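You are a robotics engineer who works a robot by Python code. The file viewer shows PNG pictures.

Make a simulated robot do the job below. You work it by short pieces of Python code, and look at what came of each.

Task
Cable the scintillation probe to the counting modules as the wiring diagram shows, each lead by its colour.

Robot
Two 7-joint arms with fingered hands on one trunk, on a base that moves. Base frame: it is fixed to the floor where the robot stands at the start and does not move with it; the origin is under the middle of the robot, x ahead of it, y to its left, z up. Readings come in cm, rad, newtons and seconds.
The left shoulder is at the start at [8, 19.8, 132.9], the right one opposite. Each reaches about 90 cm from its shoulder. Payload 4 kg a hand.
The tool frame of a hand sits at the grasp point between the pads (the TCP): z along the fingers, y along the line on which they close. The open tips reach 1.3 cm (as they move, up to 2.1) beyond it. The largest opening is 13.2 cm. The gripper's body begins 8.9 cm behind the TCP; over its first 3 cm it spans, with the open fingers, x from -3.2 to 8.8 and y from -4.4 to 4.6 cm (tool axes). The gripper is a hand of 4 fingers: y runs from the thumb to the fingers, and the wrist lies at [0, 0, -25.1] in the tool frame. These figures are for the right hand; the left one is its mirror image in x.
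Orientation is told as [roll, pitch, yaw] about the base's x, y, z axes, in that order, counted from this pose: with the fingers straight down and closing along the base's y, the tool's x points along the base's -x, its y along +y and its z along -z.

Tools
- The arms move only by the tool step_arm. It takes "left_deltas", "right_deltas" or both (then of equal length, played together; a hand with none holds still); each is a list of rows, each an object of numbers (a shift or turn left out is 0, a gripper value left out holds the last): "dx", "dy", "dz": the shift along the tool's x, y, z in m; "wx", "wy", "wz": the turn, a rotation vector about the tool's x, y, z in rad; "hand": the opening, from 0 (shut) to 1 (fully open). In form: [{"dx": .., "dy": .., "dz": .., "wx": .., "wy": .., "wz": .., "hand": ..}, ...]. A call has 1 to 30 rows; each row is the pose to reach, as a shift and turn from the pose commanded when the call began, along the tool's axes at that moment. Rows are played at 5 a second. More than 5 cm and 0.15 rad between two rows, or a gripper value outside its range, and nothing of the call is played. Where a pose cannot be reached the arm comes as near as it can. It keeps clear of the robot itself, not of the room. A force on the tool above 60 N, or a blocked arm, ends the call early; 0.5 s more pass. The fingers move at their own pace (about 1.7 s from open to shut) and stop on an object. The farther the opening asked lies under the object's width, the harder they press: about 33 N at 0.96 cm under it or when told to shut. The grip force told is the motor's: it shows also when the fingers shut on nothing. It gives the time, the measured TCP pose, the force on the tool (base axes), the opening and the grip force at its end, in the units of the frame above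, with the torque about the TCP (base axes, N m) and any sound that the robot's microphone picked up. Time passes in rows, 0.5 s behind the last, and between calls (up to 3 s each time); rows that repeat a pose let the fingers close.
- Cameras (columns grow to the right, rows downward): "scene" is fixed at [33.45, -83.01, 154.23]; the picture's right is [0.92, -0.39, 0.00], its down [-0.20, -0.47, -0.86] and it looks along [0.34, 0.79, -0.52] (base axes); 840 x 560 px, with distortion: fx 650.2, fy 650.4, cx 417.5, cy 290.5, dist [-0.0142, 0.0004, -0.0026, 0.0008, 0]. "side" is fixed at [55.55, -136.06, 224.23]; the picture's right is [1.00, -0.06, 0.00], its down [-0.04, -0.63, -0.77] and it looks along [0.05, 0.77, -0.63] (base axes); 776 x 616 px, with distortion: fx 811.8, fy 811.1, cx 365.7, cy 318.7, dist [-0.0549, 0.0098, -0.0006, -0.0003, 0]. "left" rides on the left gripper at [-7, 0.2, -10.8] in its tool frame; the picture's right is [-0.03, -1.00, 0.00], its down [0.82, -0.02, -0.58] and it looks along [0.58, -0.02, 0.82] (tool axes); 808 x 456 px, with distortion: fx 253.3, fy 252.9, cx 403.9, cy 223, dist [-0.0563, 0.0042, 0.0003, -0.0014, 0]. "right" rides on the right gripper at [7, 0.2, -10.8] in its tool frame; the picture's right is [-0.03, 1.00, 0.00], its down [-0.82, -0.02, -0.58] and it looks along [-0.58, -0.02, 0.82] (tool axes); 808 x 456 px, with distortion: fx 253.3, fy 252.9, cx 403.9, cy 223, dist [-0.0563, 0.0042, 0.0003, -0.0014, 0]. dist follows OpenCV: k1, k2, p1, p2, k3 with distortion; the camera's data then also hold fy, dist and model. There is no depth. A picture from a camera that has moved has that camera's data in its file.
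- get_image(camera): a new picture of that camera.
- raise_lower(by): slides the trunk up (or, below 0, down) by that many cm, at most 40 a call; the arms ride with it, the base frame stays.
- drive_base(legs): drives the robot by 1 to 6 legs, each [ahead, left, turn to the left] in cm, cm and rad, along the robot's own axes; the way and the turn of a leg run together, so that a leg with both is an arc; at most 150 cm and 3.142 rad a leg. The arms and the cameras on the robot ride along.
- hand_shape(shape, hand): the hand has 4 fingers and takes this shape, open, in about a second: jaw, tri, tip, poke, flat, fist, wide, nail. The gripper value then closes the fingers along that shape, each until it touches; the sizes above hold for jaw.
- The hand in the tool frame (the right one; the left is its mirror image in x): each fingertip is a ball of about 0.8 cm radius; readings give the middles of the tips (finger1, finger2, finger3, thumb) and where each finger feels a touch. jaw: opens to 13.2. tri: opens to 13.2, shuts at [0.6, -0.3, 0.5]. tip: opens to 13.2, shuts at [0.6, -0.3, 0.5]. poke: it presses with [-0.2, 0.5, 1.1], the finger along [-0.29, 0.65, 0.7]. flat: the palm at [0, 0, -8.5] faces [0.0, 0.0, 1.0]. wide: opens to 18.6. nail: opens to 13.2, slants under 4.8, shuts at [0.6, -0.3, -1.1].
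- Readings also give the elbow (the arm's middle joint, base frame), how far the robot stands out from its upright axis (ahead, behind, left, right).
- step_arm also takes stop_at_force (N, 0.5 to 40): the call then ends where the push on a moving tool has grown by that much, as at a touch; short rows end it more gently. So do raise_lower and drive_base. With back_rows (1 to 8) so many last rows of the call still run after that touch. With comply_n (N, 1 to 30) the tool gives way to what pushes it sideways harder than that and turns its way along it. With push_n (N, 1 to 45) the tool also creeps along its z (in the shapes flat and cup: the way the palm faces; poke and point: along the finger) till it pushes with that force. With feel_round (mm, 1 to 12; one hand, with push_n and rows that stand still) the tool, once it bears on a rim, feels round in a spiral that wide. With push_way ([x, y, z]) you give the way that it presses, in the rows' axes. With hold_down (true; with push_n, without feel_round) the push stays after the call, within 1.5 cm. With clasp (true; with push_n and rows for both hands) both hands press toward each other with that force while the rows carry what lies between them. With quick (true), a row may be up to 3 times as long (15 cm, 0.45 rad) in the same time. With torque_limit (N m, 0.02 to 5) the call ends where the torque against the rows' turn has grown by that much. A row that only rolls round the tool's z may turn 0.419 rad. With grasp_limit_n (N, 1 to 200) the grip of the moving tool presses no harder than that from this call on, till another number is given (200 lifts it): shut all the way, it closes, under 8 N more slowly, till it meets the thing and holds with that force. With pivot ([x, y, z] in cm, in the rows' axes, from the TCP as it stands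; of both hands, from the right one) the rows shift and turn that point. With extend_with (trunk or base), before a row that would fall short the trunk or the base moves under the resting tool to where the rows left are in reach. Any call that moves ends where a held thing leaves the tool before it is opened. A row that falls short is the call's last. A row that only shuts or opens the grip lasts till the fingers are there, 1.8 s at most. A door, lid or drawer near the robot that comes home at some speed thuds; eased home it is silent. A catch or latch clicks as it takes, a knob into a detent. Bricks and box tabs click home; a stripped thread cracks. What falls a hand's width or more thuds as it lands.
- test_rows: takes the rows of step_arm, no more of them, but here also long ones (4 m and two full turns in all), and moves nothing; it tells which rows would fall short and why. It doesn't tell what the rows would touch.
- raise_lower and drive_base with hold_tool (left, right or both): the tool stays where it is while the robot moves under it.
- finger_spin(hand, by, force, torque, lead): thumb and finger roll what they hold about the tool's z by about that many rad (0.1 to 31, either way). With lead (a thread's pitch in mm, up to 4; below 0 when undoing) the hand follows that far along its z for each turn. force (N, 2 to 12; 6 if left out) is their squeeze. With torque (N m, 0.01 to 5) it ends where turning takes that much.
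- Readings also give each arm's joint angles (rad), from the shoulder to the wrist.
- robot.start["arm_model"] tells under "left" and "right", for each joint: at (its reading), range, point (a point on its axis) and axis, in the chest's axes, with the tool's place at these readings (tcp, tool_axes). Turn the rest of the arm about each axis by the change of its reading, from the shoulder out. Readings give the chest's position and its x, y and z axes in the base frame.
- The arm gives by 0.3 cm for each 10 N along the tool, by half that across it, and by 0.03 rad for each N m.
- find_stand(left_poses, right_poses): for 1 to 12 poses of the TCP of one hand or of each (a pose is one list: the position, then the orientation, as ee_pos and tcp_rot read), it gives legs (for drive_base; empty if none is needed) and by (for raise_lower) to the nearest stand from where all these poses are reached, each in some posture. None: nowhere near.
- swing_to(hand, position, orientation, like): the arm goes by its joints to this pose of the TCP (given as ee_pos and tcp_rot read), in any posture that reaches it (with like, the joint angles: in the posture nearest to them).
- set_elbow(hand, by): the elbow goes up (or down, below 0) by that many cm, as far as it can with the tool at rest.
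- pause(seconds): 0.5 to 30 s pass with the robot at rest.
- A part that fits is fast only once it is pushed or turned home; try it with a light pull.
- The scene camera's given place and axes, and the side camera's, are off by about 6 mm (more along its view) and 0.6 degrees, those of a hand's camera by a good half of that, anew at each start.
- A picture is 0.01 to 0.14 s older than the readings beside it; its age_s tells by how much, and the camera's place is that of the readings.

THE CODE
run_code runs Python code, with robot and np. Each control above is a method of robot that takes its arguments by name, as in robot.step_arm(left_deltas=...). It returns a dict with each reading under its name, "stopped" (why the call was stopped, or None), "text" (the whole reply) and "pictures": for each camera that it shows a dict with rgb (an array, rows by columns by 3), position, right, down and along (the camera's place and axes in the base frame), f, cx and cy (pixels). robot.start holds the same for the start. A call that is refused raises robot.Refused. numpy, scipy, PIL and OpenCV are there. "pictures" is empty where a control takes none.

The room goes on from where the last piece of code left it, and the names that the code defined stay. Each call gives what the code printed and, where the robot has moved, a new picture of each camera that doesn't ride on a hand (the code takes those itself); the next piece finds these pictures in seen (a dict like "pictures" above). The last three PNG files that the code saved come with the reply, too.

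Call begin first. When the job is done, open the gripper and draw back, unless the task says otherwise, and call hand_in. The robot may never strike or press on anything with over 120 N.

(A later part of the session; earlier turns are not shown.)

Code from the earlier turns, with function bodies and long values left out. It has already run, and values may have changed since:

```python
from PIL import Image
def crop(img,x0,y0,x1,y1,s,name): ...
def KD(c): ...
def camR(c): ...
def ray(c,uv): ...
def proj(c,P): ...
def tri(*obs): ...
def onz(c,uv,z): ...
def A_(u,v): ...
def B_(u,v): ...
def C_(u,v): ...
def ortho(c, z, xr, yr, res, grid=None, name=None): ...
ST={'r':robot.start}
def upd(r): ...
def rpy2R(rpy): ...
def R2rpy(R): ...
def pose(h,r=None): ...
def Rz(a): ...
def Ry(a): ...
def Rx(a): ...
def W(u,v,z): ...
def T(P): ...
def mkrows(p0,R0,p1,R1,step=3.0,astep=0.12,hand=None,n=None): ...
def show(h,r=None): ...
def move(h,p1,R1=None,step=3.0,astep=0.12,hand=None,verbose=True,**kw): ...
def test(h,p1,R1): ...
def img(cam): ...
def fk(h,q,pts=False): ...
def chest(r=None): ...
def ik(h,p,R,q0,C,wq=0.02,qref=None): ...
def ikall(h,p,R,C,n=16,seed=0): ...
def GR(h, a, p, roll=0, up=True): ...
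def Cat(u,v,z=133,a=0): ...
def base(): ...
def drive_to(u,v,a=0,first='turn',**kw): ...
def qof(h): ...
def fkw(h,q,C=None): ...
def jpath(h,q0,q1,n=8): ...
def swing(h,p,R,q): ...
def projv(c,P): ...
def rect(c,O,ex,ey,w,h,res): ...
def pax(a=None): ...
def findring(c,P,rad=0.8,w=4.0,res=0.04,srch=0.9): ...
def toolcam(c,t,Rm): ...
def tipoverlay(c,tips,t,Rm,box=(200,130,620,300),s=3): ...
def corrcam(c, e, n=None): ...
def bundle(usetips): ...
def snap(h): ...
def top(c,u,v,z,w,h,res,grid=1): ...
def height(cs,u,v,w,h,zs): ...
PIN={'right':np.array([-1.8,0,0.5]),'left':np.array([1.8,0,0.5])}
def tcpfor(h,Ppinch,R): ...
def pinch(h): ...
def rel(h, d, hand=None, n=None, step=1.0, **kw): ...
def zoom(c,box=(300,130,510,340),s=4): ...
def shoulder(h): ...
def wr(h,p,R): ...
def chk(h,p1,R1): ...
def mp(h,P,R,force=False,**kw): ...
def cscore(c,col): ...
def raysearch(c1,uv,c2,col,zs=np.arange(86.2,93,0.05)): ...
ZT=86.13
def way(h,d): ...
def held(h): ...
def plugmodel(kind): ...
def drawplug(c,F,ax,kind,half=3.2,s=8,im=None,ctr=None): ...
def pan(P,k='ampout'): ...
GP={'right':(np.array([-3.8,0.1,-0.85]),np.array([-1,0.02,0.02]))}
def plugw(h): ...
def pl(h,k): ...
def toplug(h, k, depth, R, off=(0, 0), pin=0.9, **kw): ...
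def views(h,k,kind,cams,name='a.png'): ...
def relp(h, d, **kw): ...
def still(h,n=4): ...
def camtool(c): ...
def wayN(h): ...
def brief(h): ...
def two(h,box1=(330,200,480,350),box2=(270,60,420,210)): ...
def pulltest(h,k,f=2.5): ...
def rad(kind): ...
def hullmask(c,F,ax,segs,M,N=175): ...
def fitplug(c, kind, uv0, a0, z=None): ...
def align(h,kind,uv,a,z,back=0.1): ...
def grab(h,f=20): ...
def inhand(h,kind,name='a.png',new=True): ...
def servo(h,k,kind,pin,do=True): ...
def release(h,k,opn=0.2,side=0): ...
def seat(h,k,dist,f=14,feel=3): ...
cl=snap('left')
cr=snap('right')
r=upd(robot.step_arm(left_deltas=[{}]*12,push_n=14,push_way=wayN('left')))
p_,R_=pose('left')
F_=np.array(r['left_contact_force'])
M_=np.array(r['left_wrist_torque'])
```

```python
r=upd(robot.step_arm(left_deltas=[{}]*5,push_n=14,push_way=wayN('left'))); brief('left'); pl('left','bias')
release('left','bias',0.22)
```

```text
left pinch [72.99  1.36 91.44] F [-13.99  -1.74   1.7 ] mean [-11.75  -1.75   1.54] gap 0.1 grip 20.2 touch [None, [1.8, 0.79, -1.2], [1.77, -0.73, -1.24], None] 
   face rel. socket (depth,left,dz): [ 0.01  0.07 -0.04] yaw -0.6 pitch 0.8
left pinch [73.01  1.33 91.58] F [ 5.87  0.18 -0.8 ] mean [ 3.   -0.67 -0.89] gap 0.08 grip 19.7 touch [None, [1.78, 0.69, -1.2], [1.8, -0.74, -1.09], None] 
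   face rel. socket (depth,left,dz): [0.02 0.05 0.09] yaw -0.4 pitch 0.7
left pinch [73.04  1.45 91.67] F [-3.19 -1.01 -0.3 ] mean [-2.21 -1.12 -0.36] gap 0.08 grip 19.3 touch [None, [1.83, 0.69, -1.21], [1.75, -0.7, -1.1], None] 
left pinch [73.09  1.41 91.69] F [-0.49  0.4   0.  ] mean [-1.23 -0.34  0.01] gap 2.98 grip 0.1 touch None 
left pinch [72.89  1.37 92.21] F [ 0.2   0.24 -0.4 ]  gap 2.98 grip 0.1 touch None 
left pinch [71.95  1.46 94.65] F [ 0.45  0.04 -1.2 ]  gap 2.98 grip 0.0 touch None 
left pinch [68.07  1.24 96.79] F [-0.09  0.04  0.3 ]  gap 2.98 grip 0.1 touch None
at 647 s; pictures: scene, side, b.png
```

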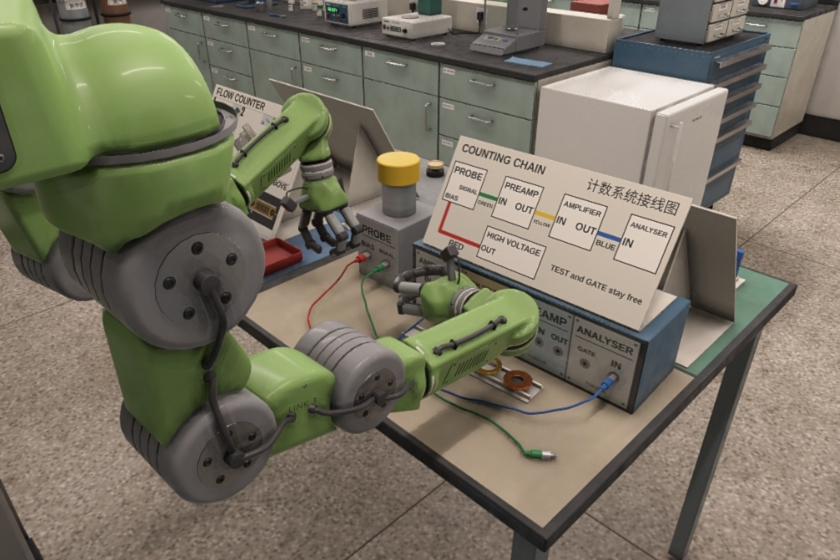

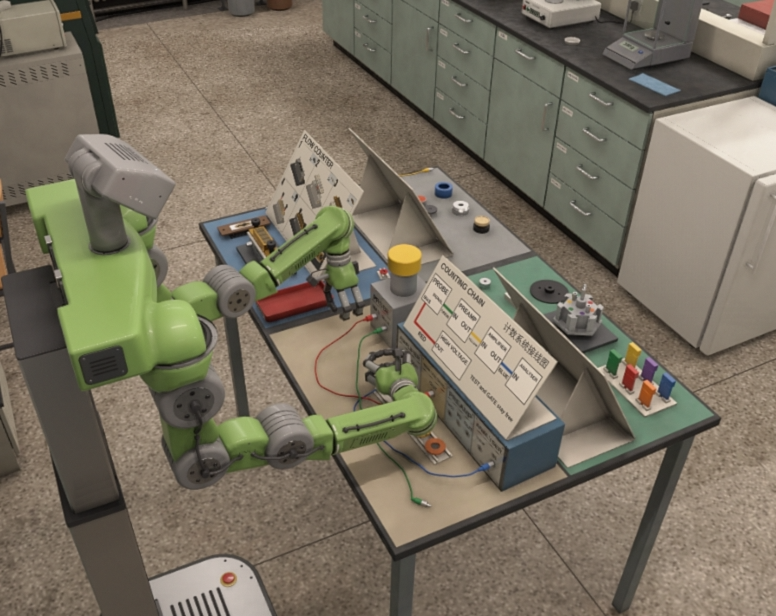

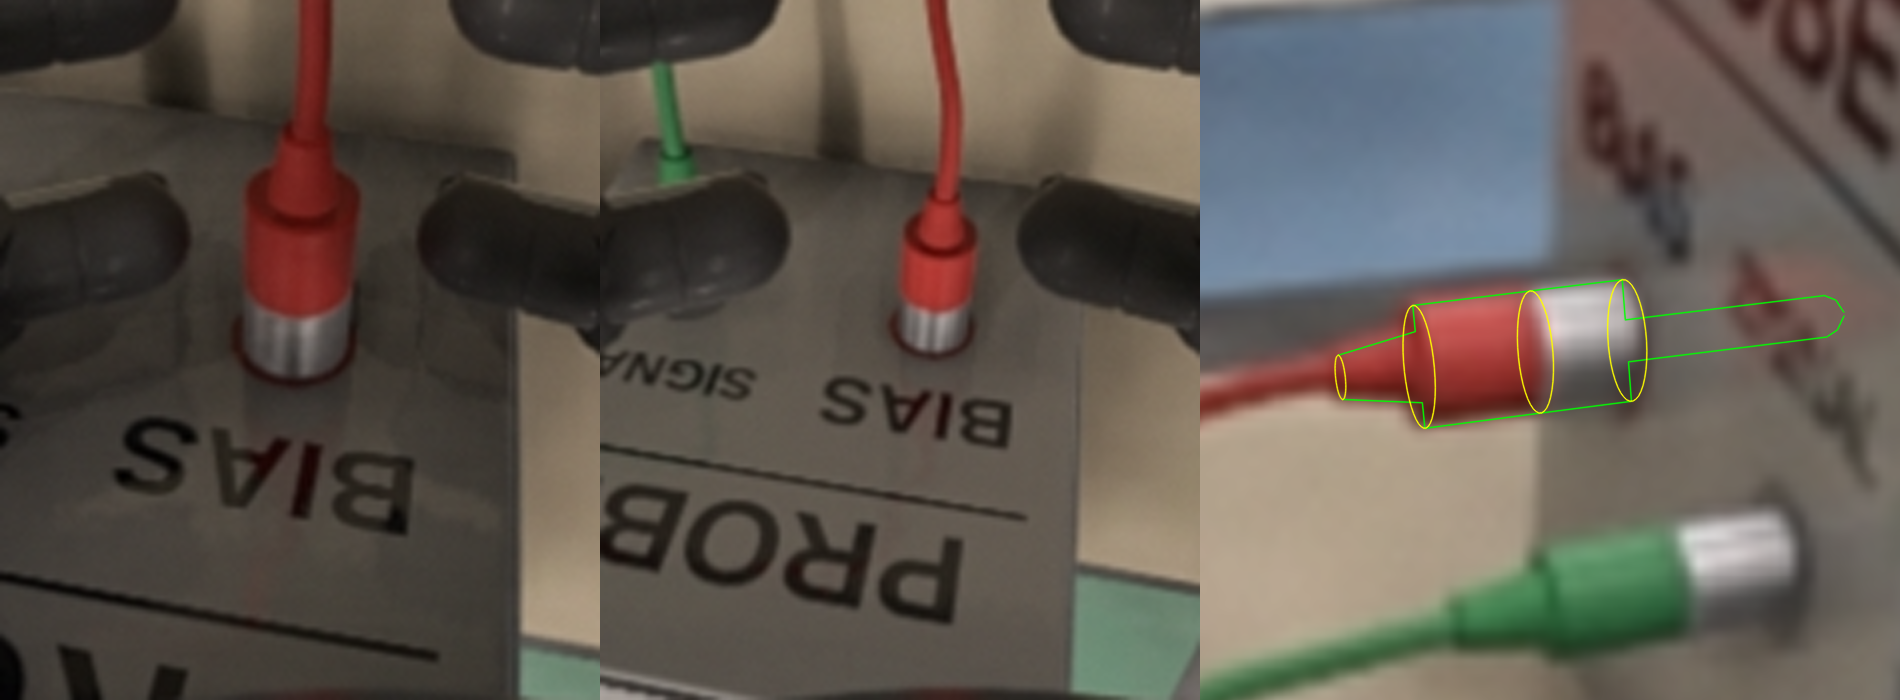

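```python
print(ST['r']['right_joint angles'])
mp('left',(62,0,101),GR('left',183.2,90),step=2,hand=0.0)
mp('right',(62,-28,101),GR('right',80,20),step=2)
print(test('right',tcpfor('right',W(58,-45,99),GR('right',110,70)),GR('right',110,70)))
```

```text
[-0.035, -0.019, 1.143, 0.311, 1.862, -1.606, 0.377]
left pinch [ 62.05  -0.11 100.87] F [-0.76 -0.56 -0.1 ]  gap 0.0 grip 0.7 touch None 
    q [0.138, -0.133, 1.527, 0.613, 1.129, -2.679, -0.522] reach 44 52
right pinch [ 61.97 -28.02 101.01] F [ 0.41 -0.05  0.4 ]  gap 0.03 grip 4.4 touch None 
    q [0.091, -0.347, 1.534, 0.45, 1.789, -1.829, 0.663] reach 42 54
every row is in reach
right fingertips at the last pose, as now bent (base frame): [[68.5, -18.1, 100.3], [70.8, -20.6, 98.9], [70.0, -21.3, 99.0], [67.6, -18.8, 100.3]]
at 651 s; pictures: scene, side
```

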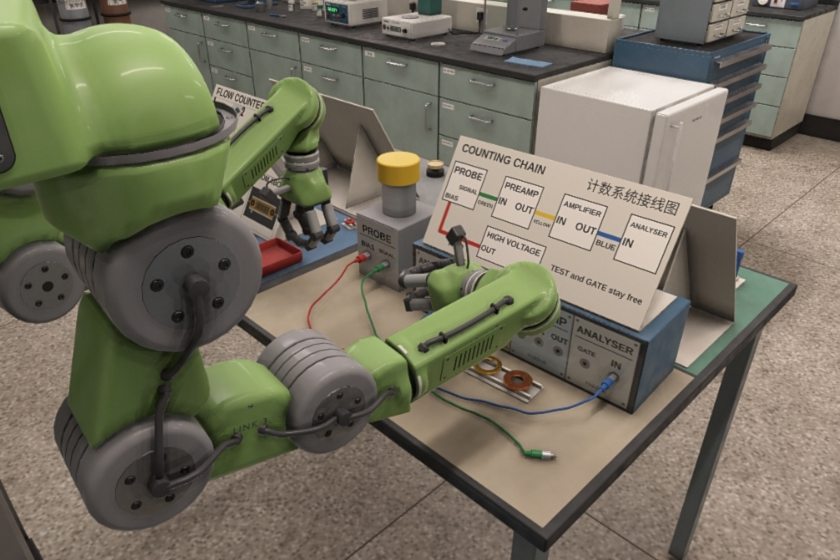

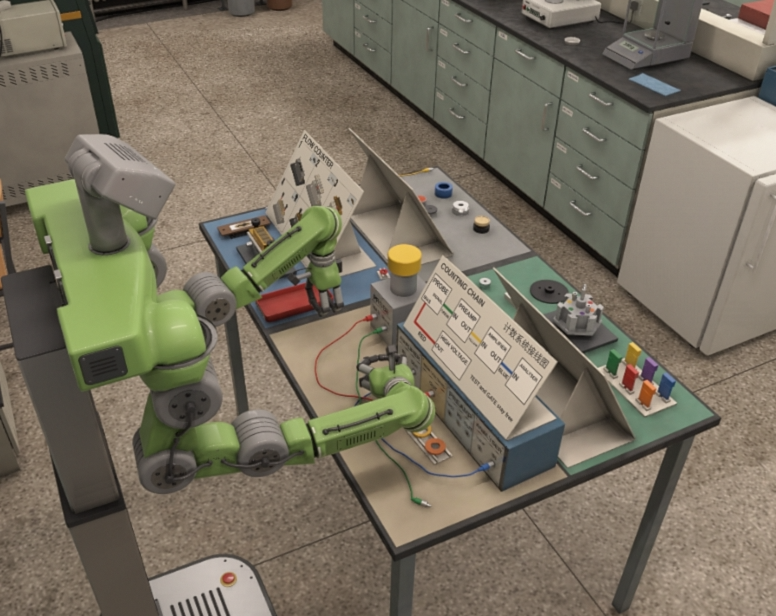

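```python
mp('right',(58,-45,99),GR('right',110,70),step=2)
mp('right',(58,-52,94),GR('right',130,90),step=2,hand=0.2)
c=snap('right'); Image.fromarray(c['rgb']).save('a.png')
Image.fromarray(top(c,60,-42,ZT+0.5,44,30,0.04,grid=2)).save('b.png')
```

```text
right pinch [ 58.01 -45.06  99.07] F [ 0.35  0.08 -0.4 ]  gap 0.03 grip 5.1 touch None 
    q [0.124, -0.19, 1.688, 0.356, 1.45, -2.649, 0.756] reach 42 47
right pinch [ 57.97 -51.97  93.9 ] F [0.33 0.3  0.  ]  gap 2.5 grip 0.0 touch None 
    q [0.119, -0.314, 1.344, 0.923, 1.025, -2.548, 0.195] reach 41 45
at 654 s; pictures: scene, side, a.png, b.png
```

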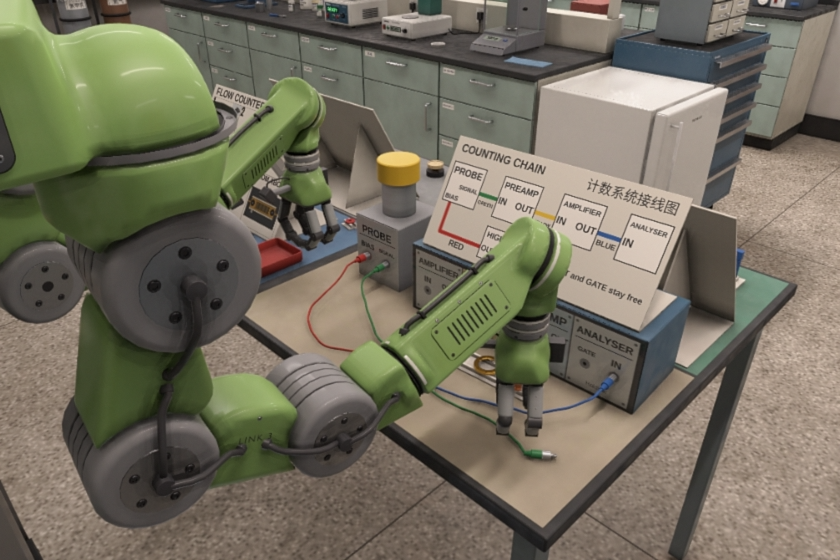

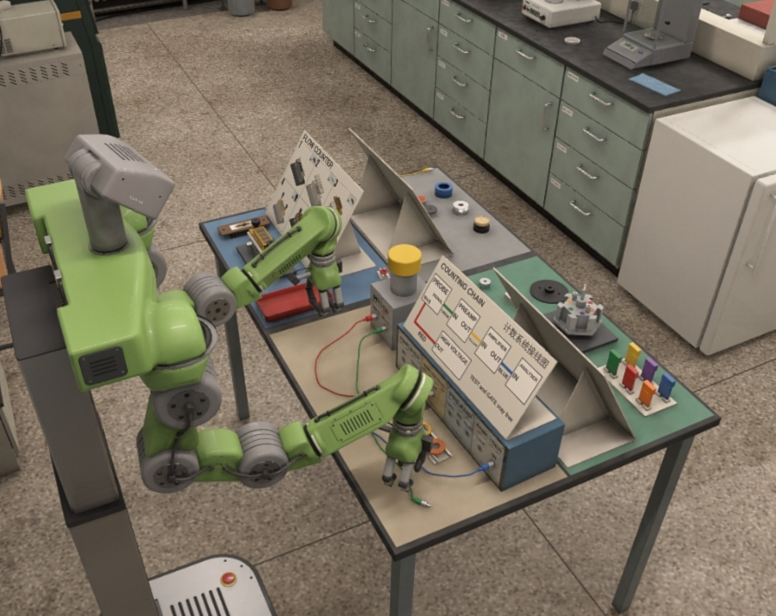

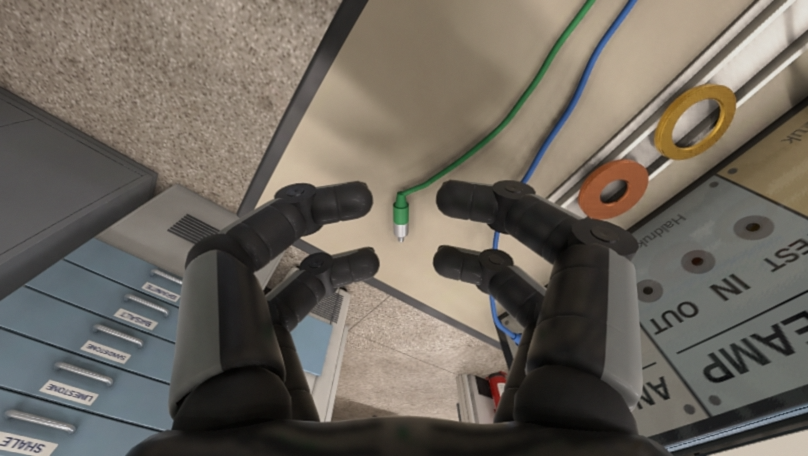

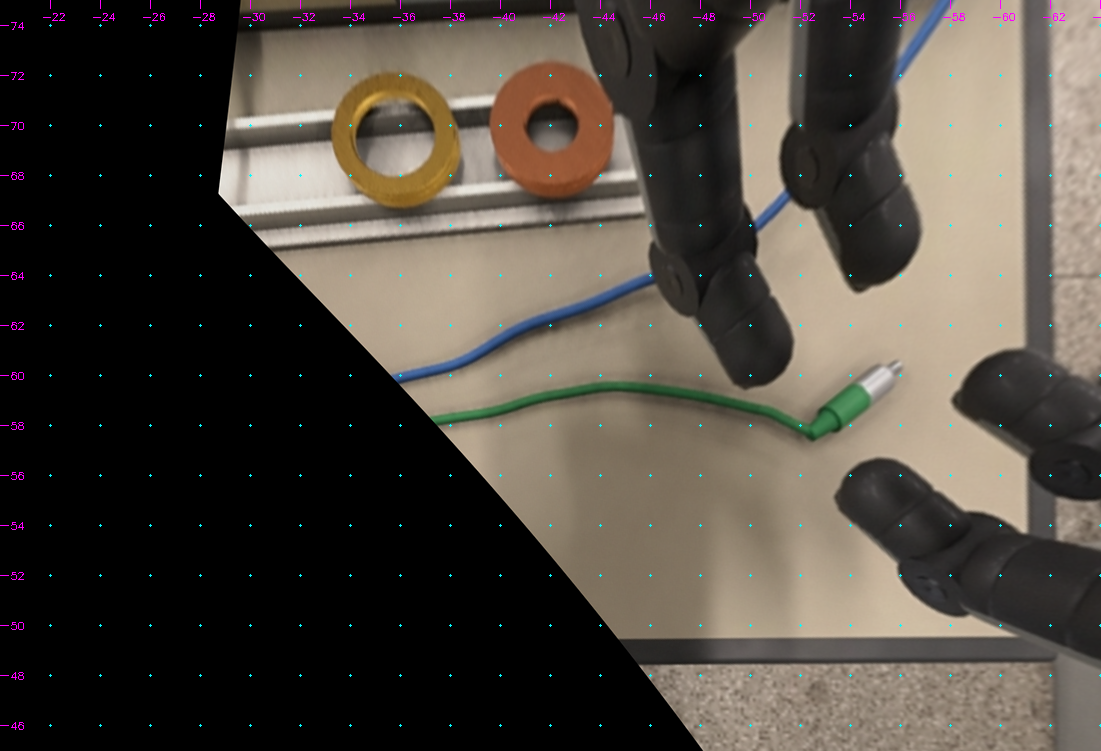

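```python
mp('right',(58.7,-53.9,90),GR('right',130,90),step=1.5,hand=0.18)
x,im=align('right','green',(58.7,-53.9),-50,88.3,back=0.0)
x,im2=align('right','green',x[:2],x[2],87.5,back=0.0)
c=snap('right'); x3,im3=fitplug(c,'green',x[:2],x[2]); p_,R_=camtool(c); print(x3,T(p_+R_@PIN['right']))
Image.fromarray(np.hstack([im,im3])).save('a.png'); Image.fromarray(c['rgb']).save('b.png')
```

```text
right pinch [ 58.59 -53.95  89.99] F [0.35 0.62 0.5 ]  gap 2.42 grip 0.1 touch None 
    q [0.161, -0.243, 1.175, 0.953, 0.92, -2.412, 0.059] reach 41 45
plug [ 58.53 -53.58 -52.9 ] corr [-0.01  0.45]
right pinch [ 58.75 -53.47  88.31] F [ 0.06 -0.13  0.3 ]  gap 2.42 grip 0.0 touch None 
    q [0.148, -0.239, 1.133, 0.956, 0.873, -2.346, 0.082] reach 42 46
plug [ 58.58 -53.73 -52.72] corr [-0.01  0.02]
right pinch [ 58.83 -53.42  87.42] F [-0.04 -0.09  0.  ]  gap 2.42 grip 0.1 touch None 
    q [0.148, -0.232, 1.105, 0.962, 0.853, -2.318, 0.052] reach 42 46
[ 58.37 -53.55 -52.61] [ 58.43 -53.62  87.31]
at 658 s; pictures: scene, side, a.png, b.png
```

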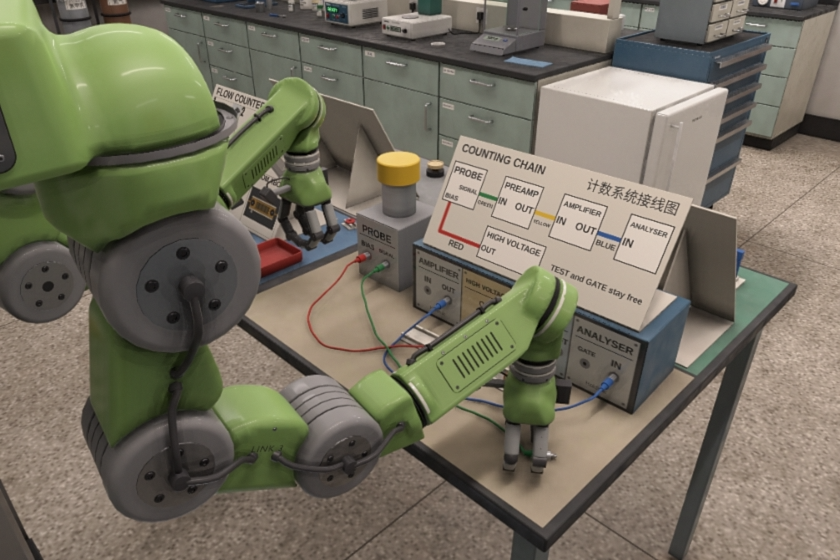

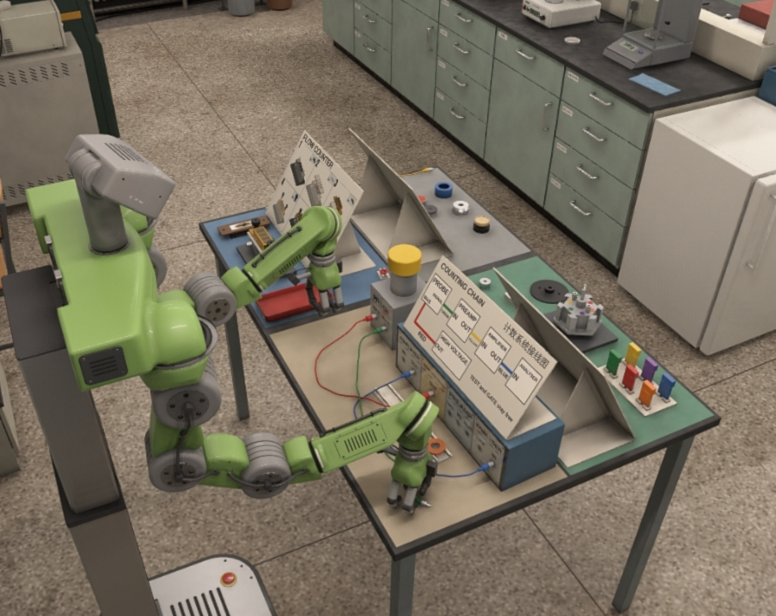

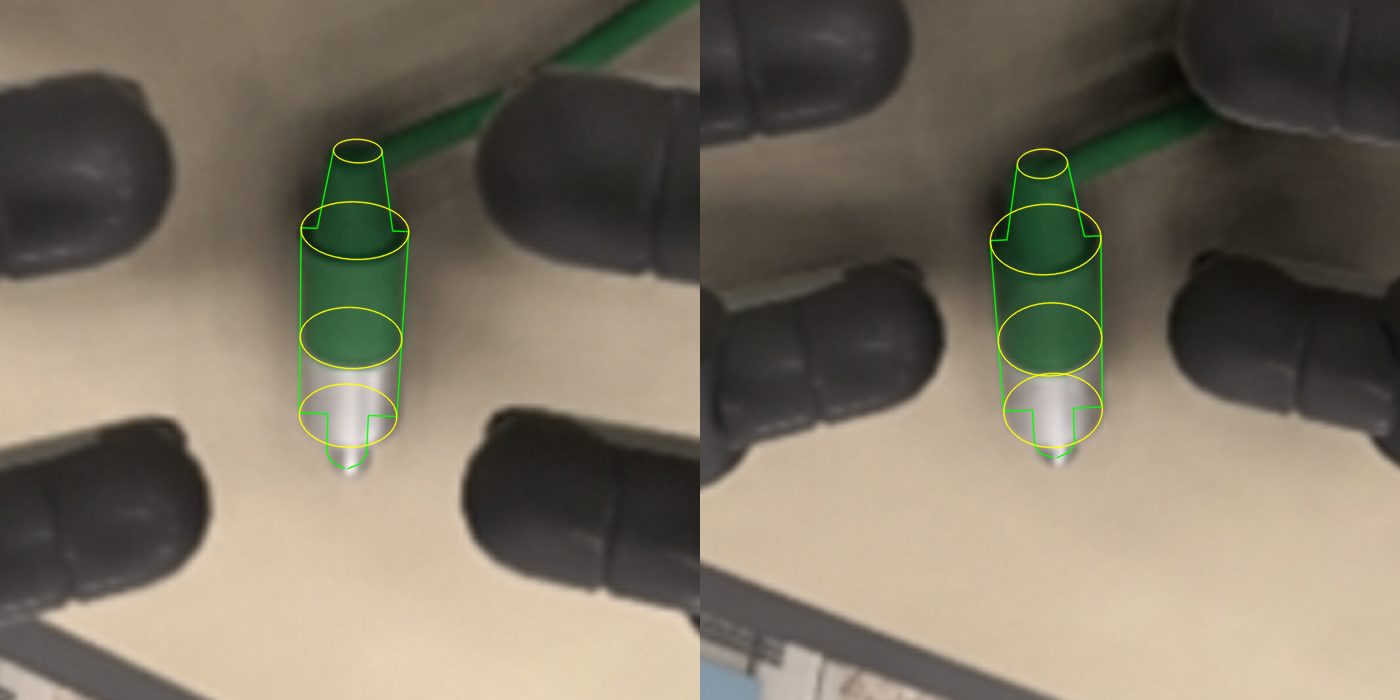

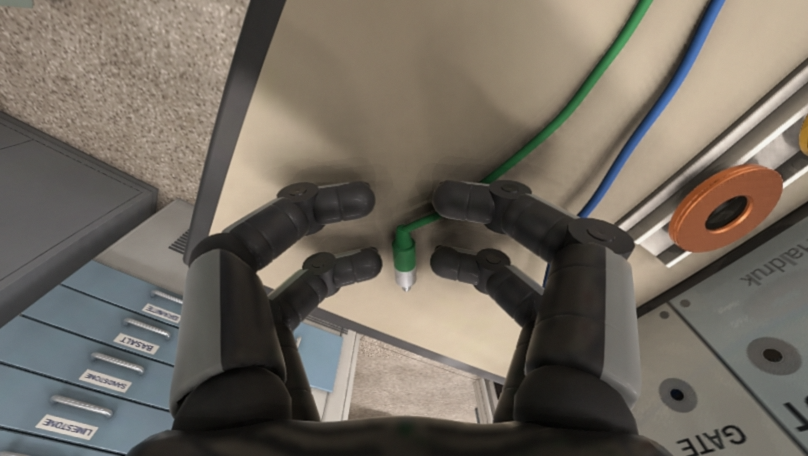

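```python
c=grab('right'); print(held('right'))
```

```text
right pinch [ 58.77 -53.49  86.91] F [-0.52 -0.23  3.2 ] mean [ 0.14 -0.12  1.04] gap 2.41 grip 0.0 touch [None, [-1.86, 1.6, -0.34], [-1.82, -1.74, -0.28], [1.81, -1.87, -0.26]] 
right pinch [ 58.8  -53.36  86.87] F [-0.15  0.17  2.1 ] mean [0.08 0.11 4.03] gap 0.0 grip 4.9 touch [None, [-1.89, 0.52, -0.94], [-1.85, -0.65, -0.99], None] 
right pinch [ 58.92 -53.49  88.34] F [ 0.3  -0.33  0.  ]  gap 0.0 grip 4.2 touch [None, [-1.88, 0.46, -0.99], [-1.72, -0.64, -0.99], None] 
right pinch [ 58.92 -53.49  88.33] F [-0.48  1.26  0.  ] mean [ 0.01  0.05 -0.1 ] gap 0.0 grip 19.8 touch [None, [-1.86, 0.45, -0.97], [-1.83, -0.58, -0.98], None] 
[[1.8, 0.42, -1.04], [-1.8, 1.04, -1.19], [-1.81, -1.07, -1.26], [1.93, -0.48, -1.0]]
True
at 666 s; pictures: scene, side, b.png
```

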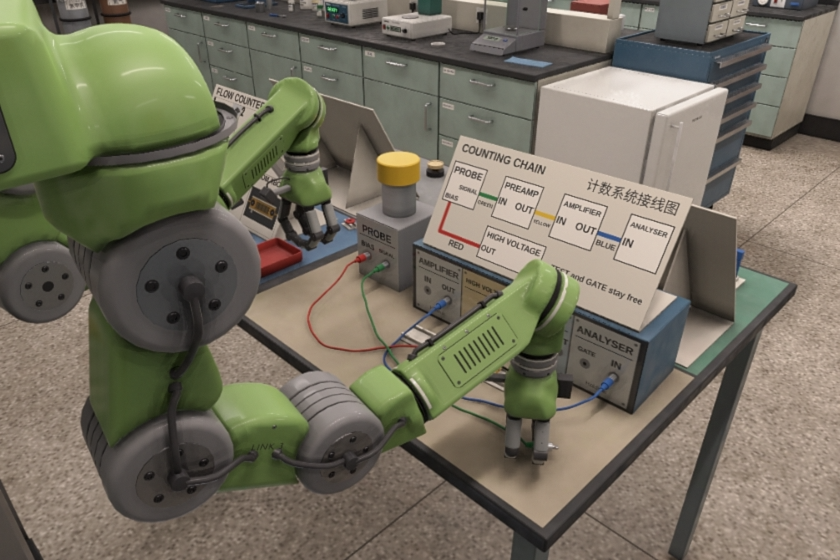

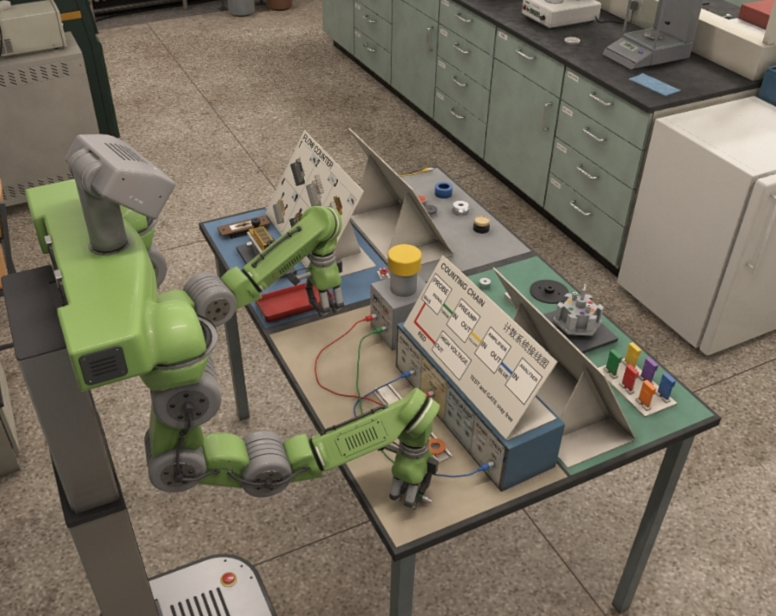

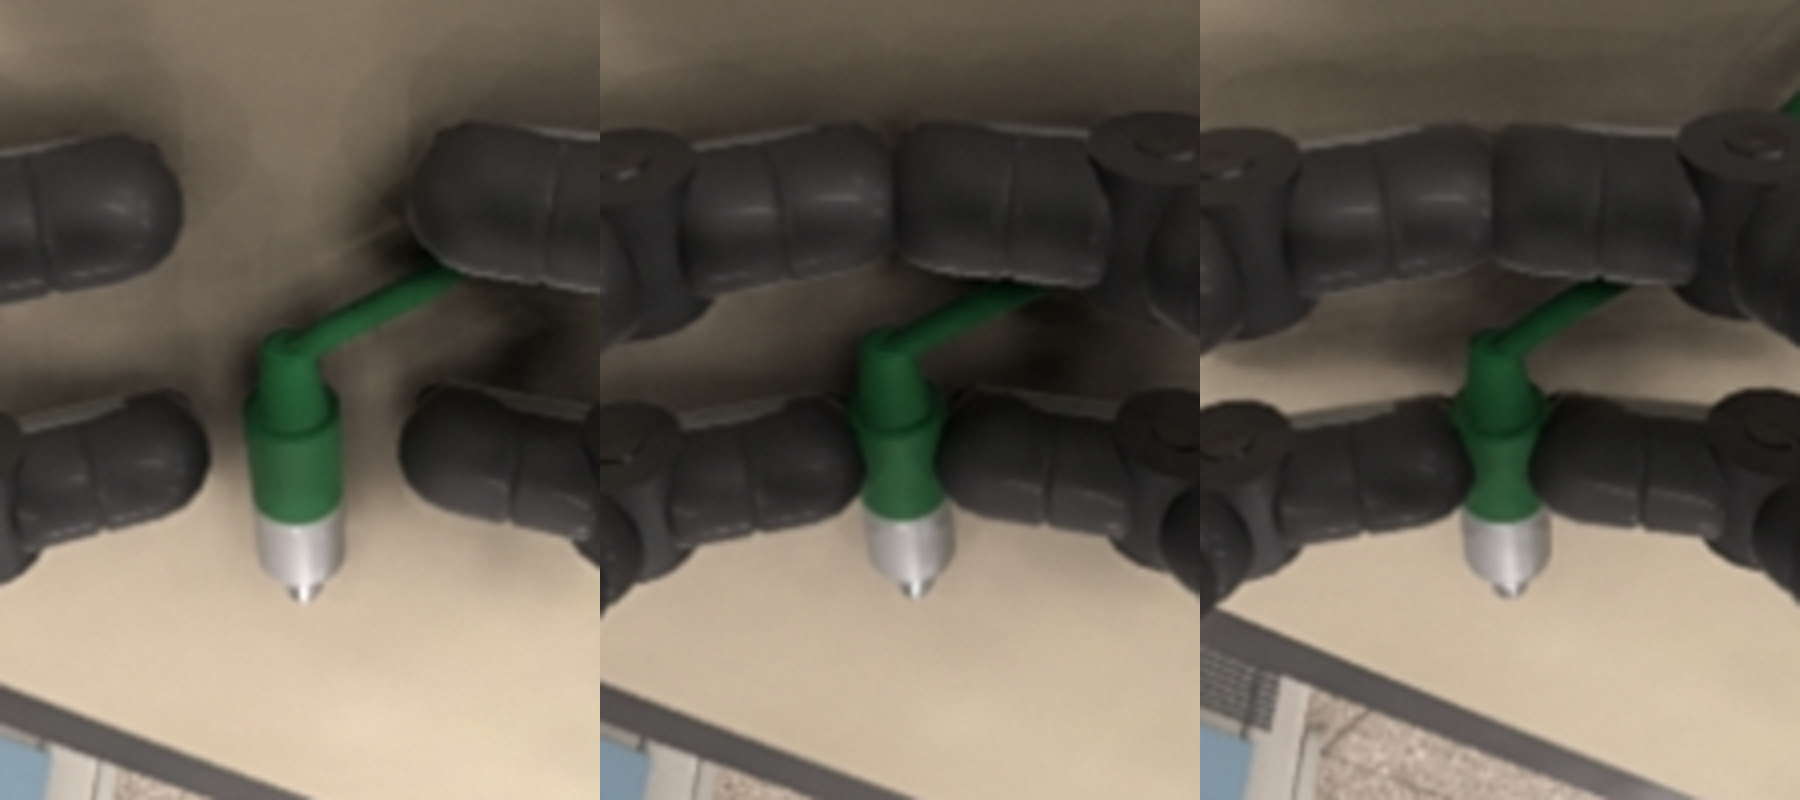

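```python
r=mp('right',(59.5,-51,92),GR('right',140,90),step=1,astep=0.07,stop_at_force=3); print(held('right'), r['stopped'])
r=mp('right',(63,-43,92),GR('right',175,90),step=1,astep=0.07,stop_at_force=3); print(held('right'), r['stopped'])
mp('left',(60,-5,102),GR('left',-110,70),step=2)
print(test('left',tcpfor('left',W(63,-20,101),GR('left',-80,20)),GR('left',-80,20)))
mp('left',(63,-20,101),GR('left',-80,20),step=2)
mp('left',(66.5,-24.3,96.2),GR('left',-80,12),step=1.5,stop_at_force=3)
GP['right']=(np.array([-3.9,0.02,-0.97]),np.array([-1,0.02,0.01]))
inhand('right','green')
Image.fromarray(np.vstack([ST['c_left']['rgb'],ST['c_right']['rgb']])).save('b.png')
```

```text
right pinch [ 59.29 -50.97  91.92] F [ 0.58 -0.44 -0.3 ]  gap 0.0 grip 19.7 touch [None, [-1.9, 0.54, -1.03], [-1.78, -0.59, -1.03], None] 
    q [0.093, -0.251, 1.243, 0.929, 0.965, -2.482, 0.003] reach 42 46
True None
right pinch [ 62.99 -42.93  92.06] F [ 0.43 -0.81  0.  ]  gap 0.0 grip 20.4 touch [None, [-1.97, 0.47, -0.99], [-1.75, -0.62, -0.98], None] 
    q [-0.068, -0.068, 1.094, 0.897, 0.977, -2.487, -0.445] reach 42 48
True None
left pinch [ 59.99  -5.04 102.06] F [ 0.56 -0.76  0.1 ]  gap 0.0 grip 20.4 touch None 
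    q [0.164, -0.01, 1.689, 0.183, 1.494, -2.705, 0.768] reach 44 47
every row is in reach
left fingertips at the last pose, as now bent (base frame): [[66.7, 3.5, 104.5], [66.2, 4.6, 101.0], [65.4, 4.1, 101.0], [65.9, 3.0, 104.5]]
left pinch [ 62.94 -19.83 100.99] F [ 0.4   0.49 -0.4 ]  gap 0.0 grip 19.9 touch None 
    q [0.188, -0.257, 1.559, 0.283, 1.85, -1.937, 0.632] reach 44 48
left pinch [ 66.45 -24.49  96.33] F [-0.53  1.39  0.  ]  gap 0.0 grip 20.1 touch None 
    q [0.103, -0.002, 1.194, 0.208, 1.934, -1.777, 0.398] reach 44 54
at 680 s; pictures: scene, side, a.png, b.png
```

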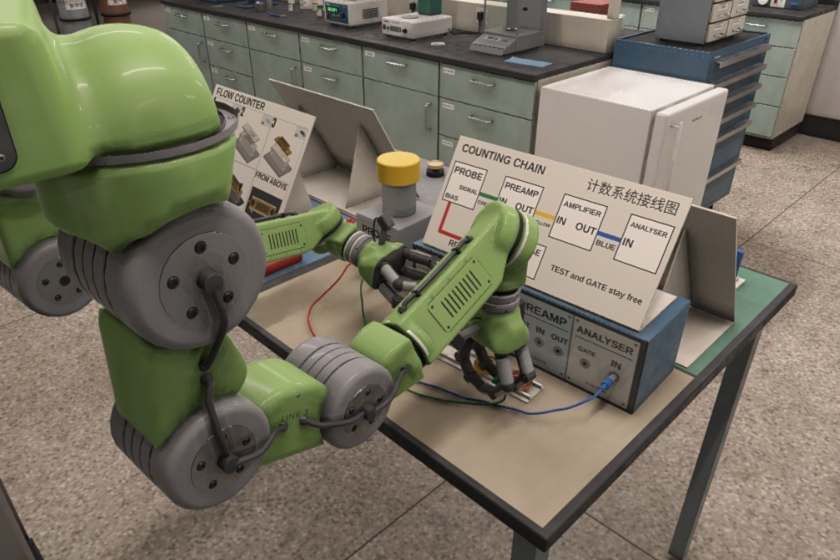

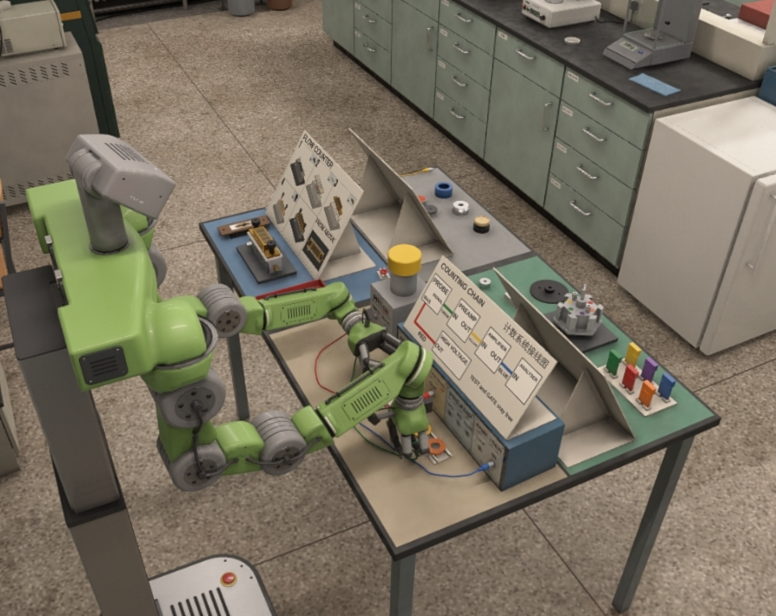

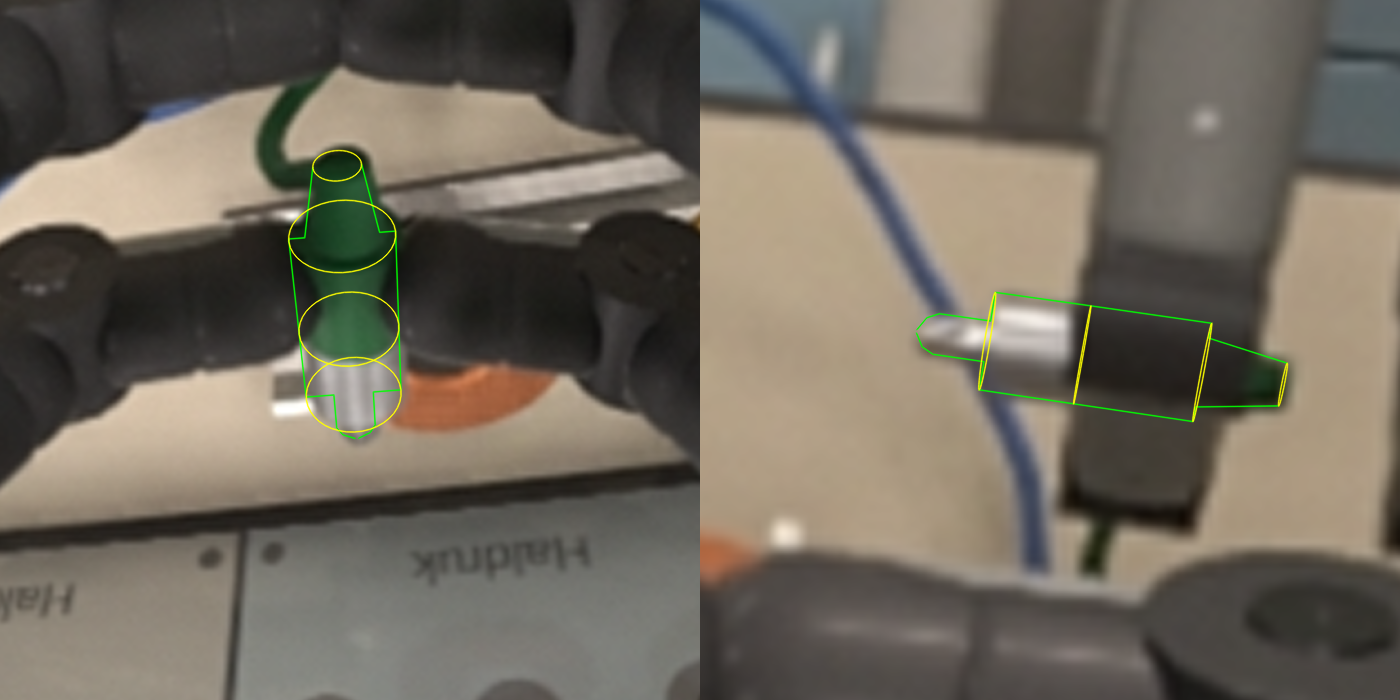

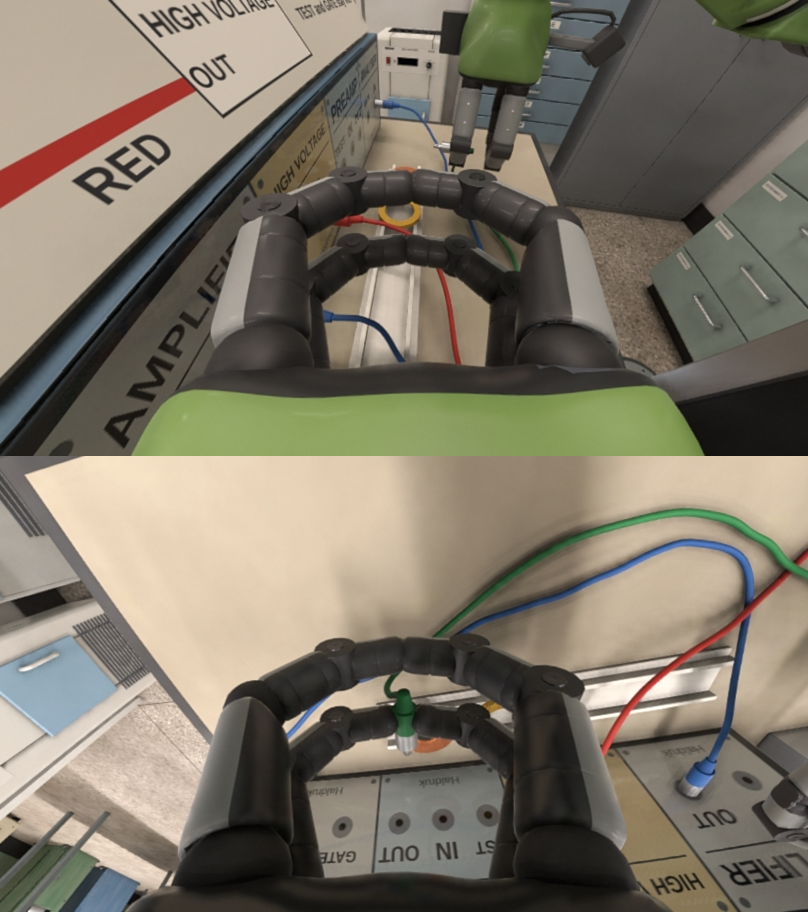

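```python
r=mp('right',(64,-42,96.5),GR('right',183.2,91),step=1,astep=0.07,stop_at_force=3); print(held('right'), r['stopped'])
c0=snap('right')
r=mp('right',(70,-41.5,96),GR('right',183.2,91),step=0.8,astep=0.07,stop_at_force=3); print(held('right'), r['stopped'])
c1=snap('right'); cl=snap('left')
Image.fromarray(np.vstack([c0['rgb'],c1['rgb']])).save('b.png'); Image.fromarray(cl['rgb']).save('a.png')
```

```text
right pinch [ 64.16 -42.02  96.48] F [-0.83 -0.21 -0.2 ]  gap 0.0 grip 20.2 touch [None, [-1.89, 0.49, -0.97], [-1.77, -0.6, -0.98], None] 
    q [-0.08, -0.037, 1.199, 0.833, 1.07, -2.599, -0.48] reach 45 47
True None
right pinch [ 69.92 -41.41  96.02] F [0.35 0.62 0.  ]  gap 0.0 grip 20.0 touch [None, [-1.86, 0.53, -1.02], [-1.74, -0.63, -1.03], None] 
    q [-0.082, 0.276, 0.942, 0.71, 0.953, -2.459, -0.59] reach 46 53
True None
at 685 s; pictures: scene, side, b.png, a.png
```

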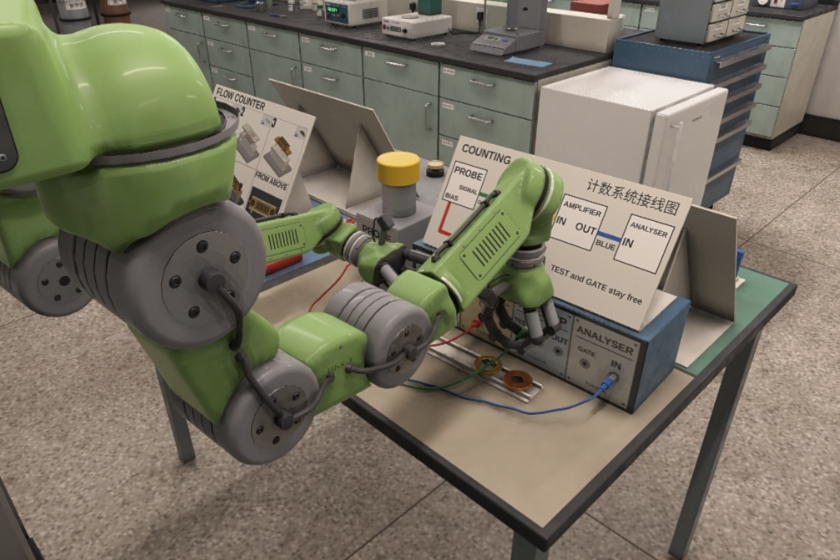

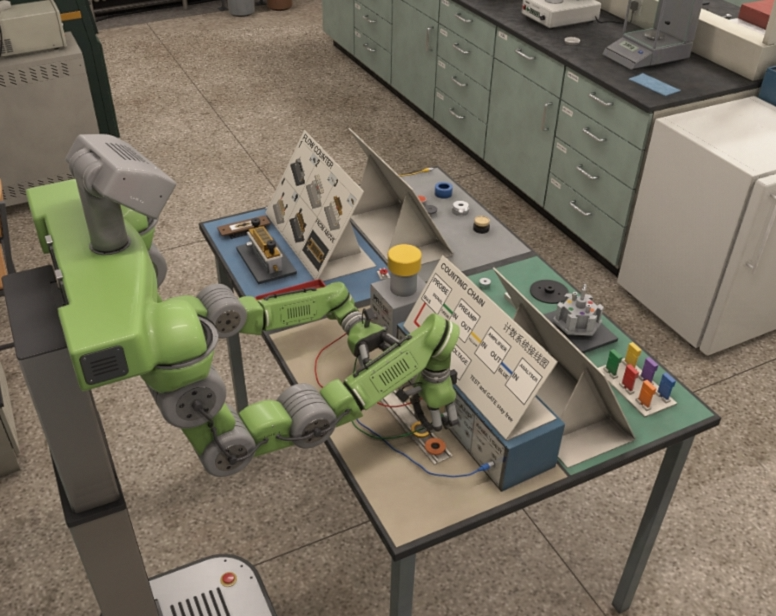

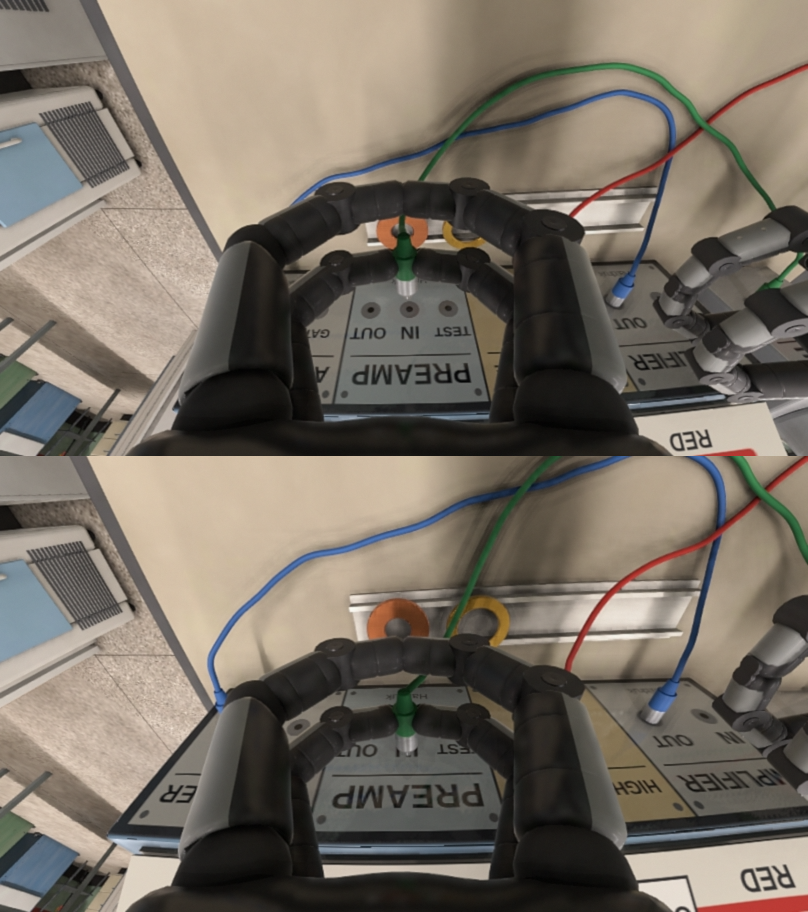

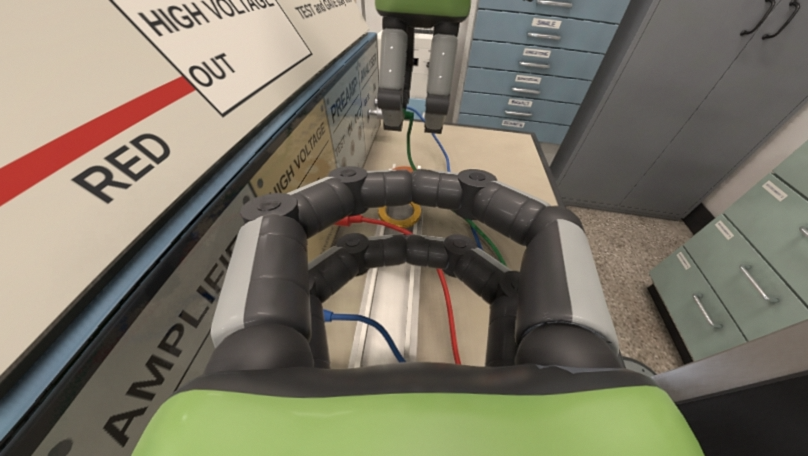

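```python
toplug('right','prein',-2.6,GR('right',182.2,91),pin=1.0,step=0.8,stop_at_force=3)
e_=servo('right','prein','green',1.0,do=False)
inhand('right','green')
Image.fromarray(np.vstack([ST['c_left']['rgb'],ST['c_right']['rgb']])).save('b.png')
```

```text
right pinch [ 70.68 -41.61  91.64] F [ 0.04  0.09 -0.3 ]  gap 0.0 grip 20.1 touch [None, [-1.86, 0.45, -1.04], [-1.83, -0.63, -1.05], None] 
   face rel. socket (depth,left,dz): [-2.51 -0.01  0.01] yaw 0.7 pitch 0.3
ring score 18 r 0.91 ring-SK [ 0.   -0.16 -0.23] ring - tip (depth,left,up) [ 1.63  0.24 -0.08]
at 687 s; pictures: scene, side, a.png, b.png
```

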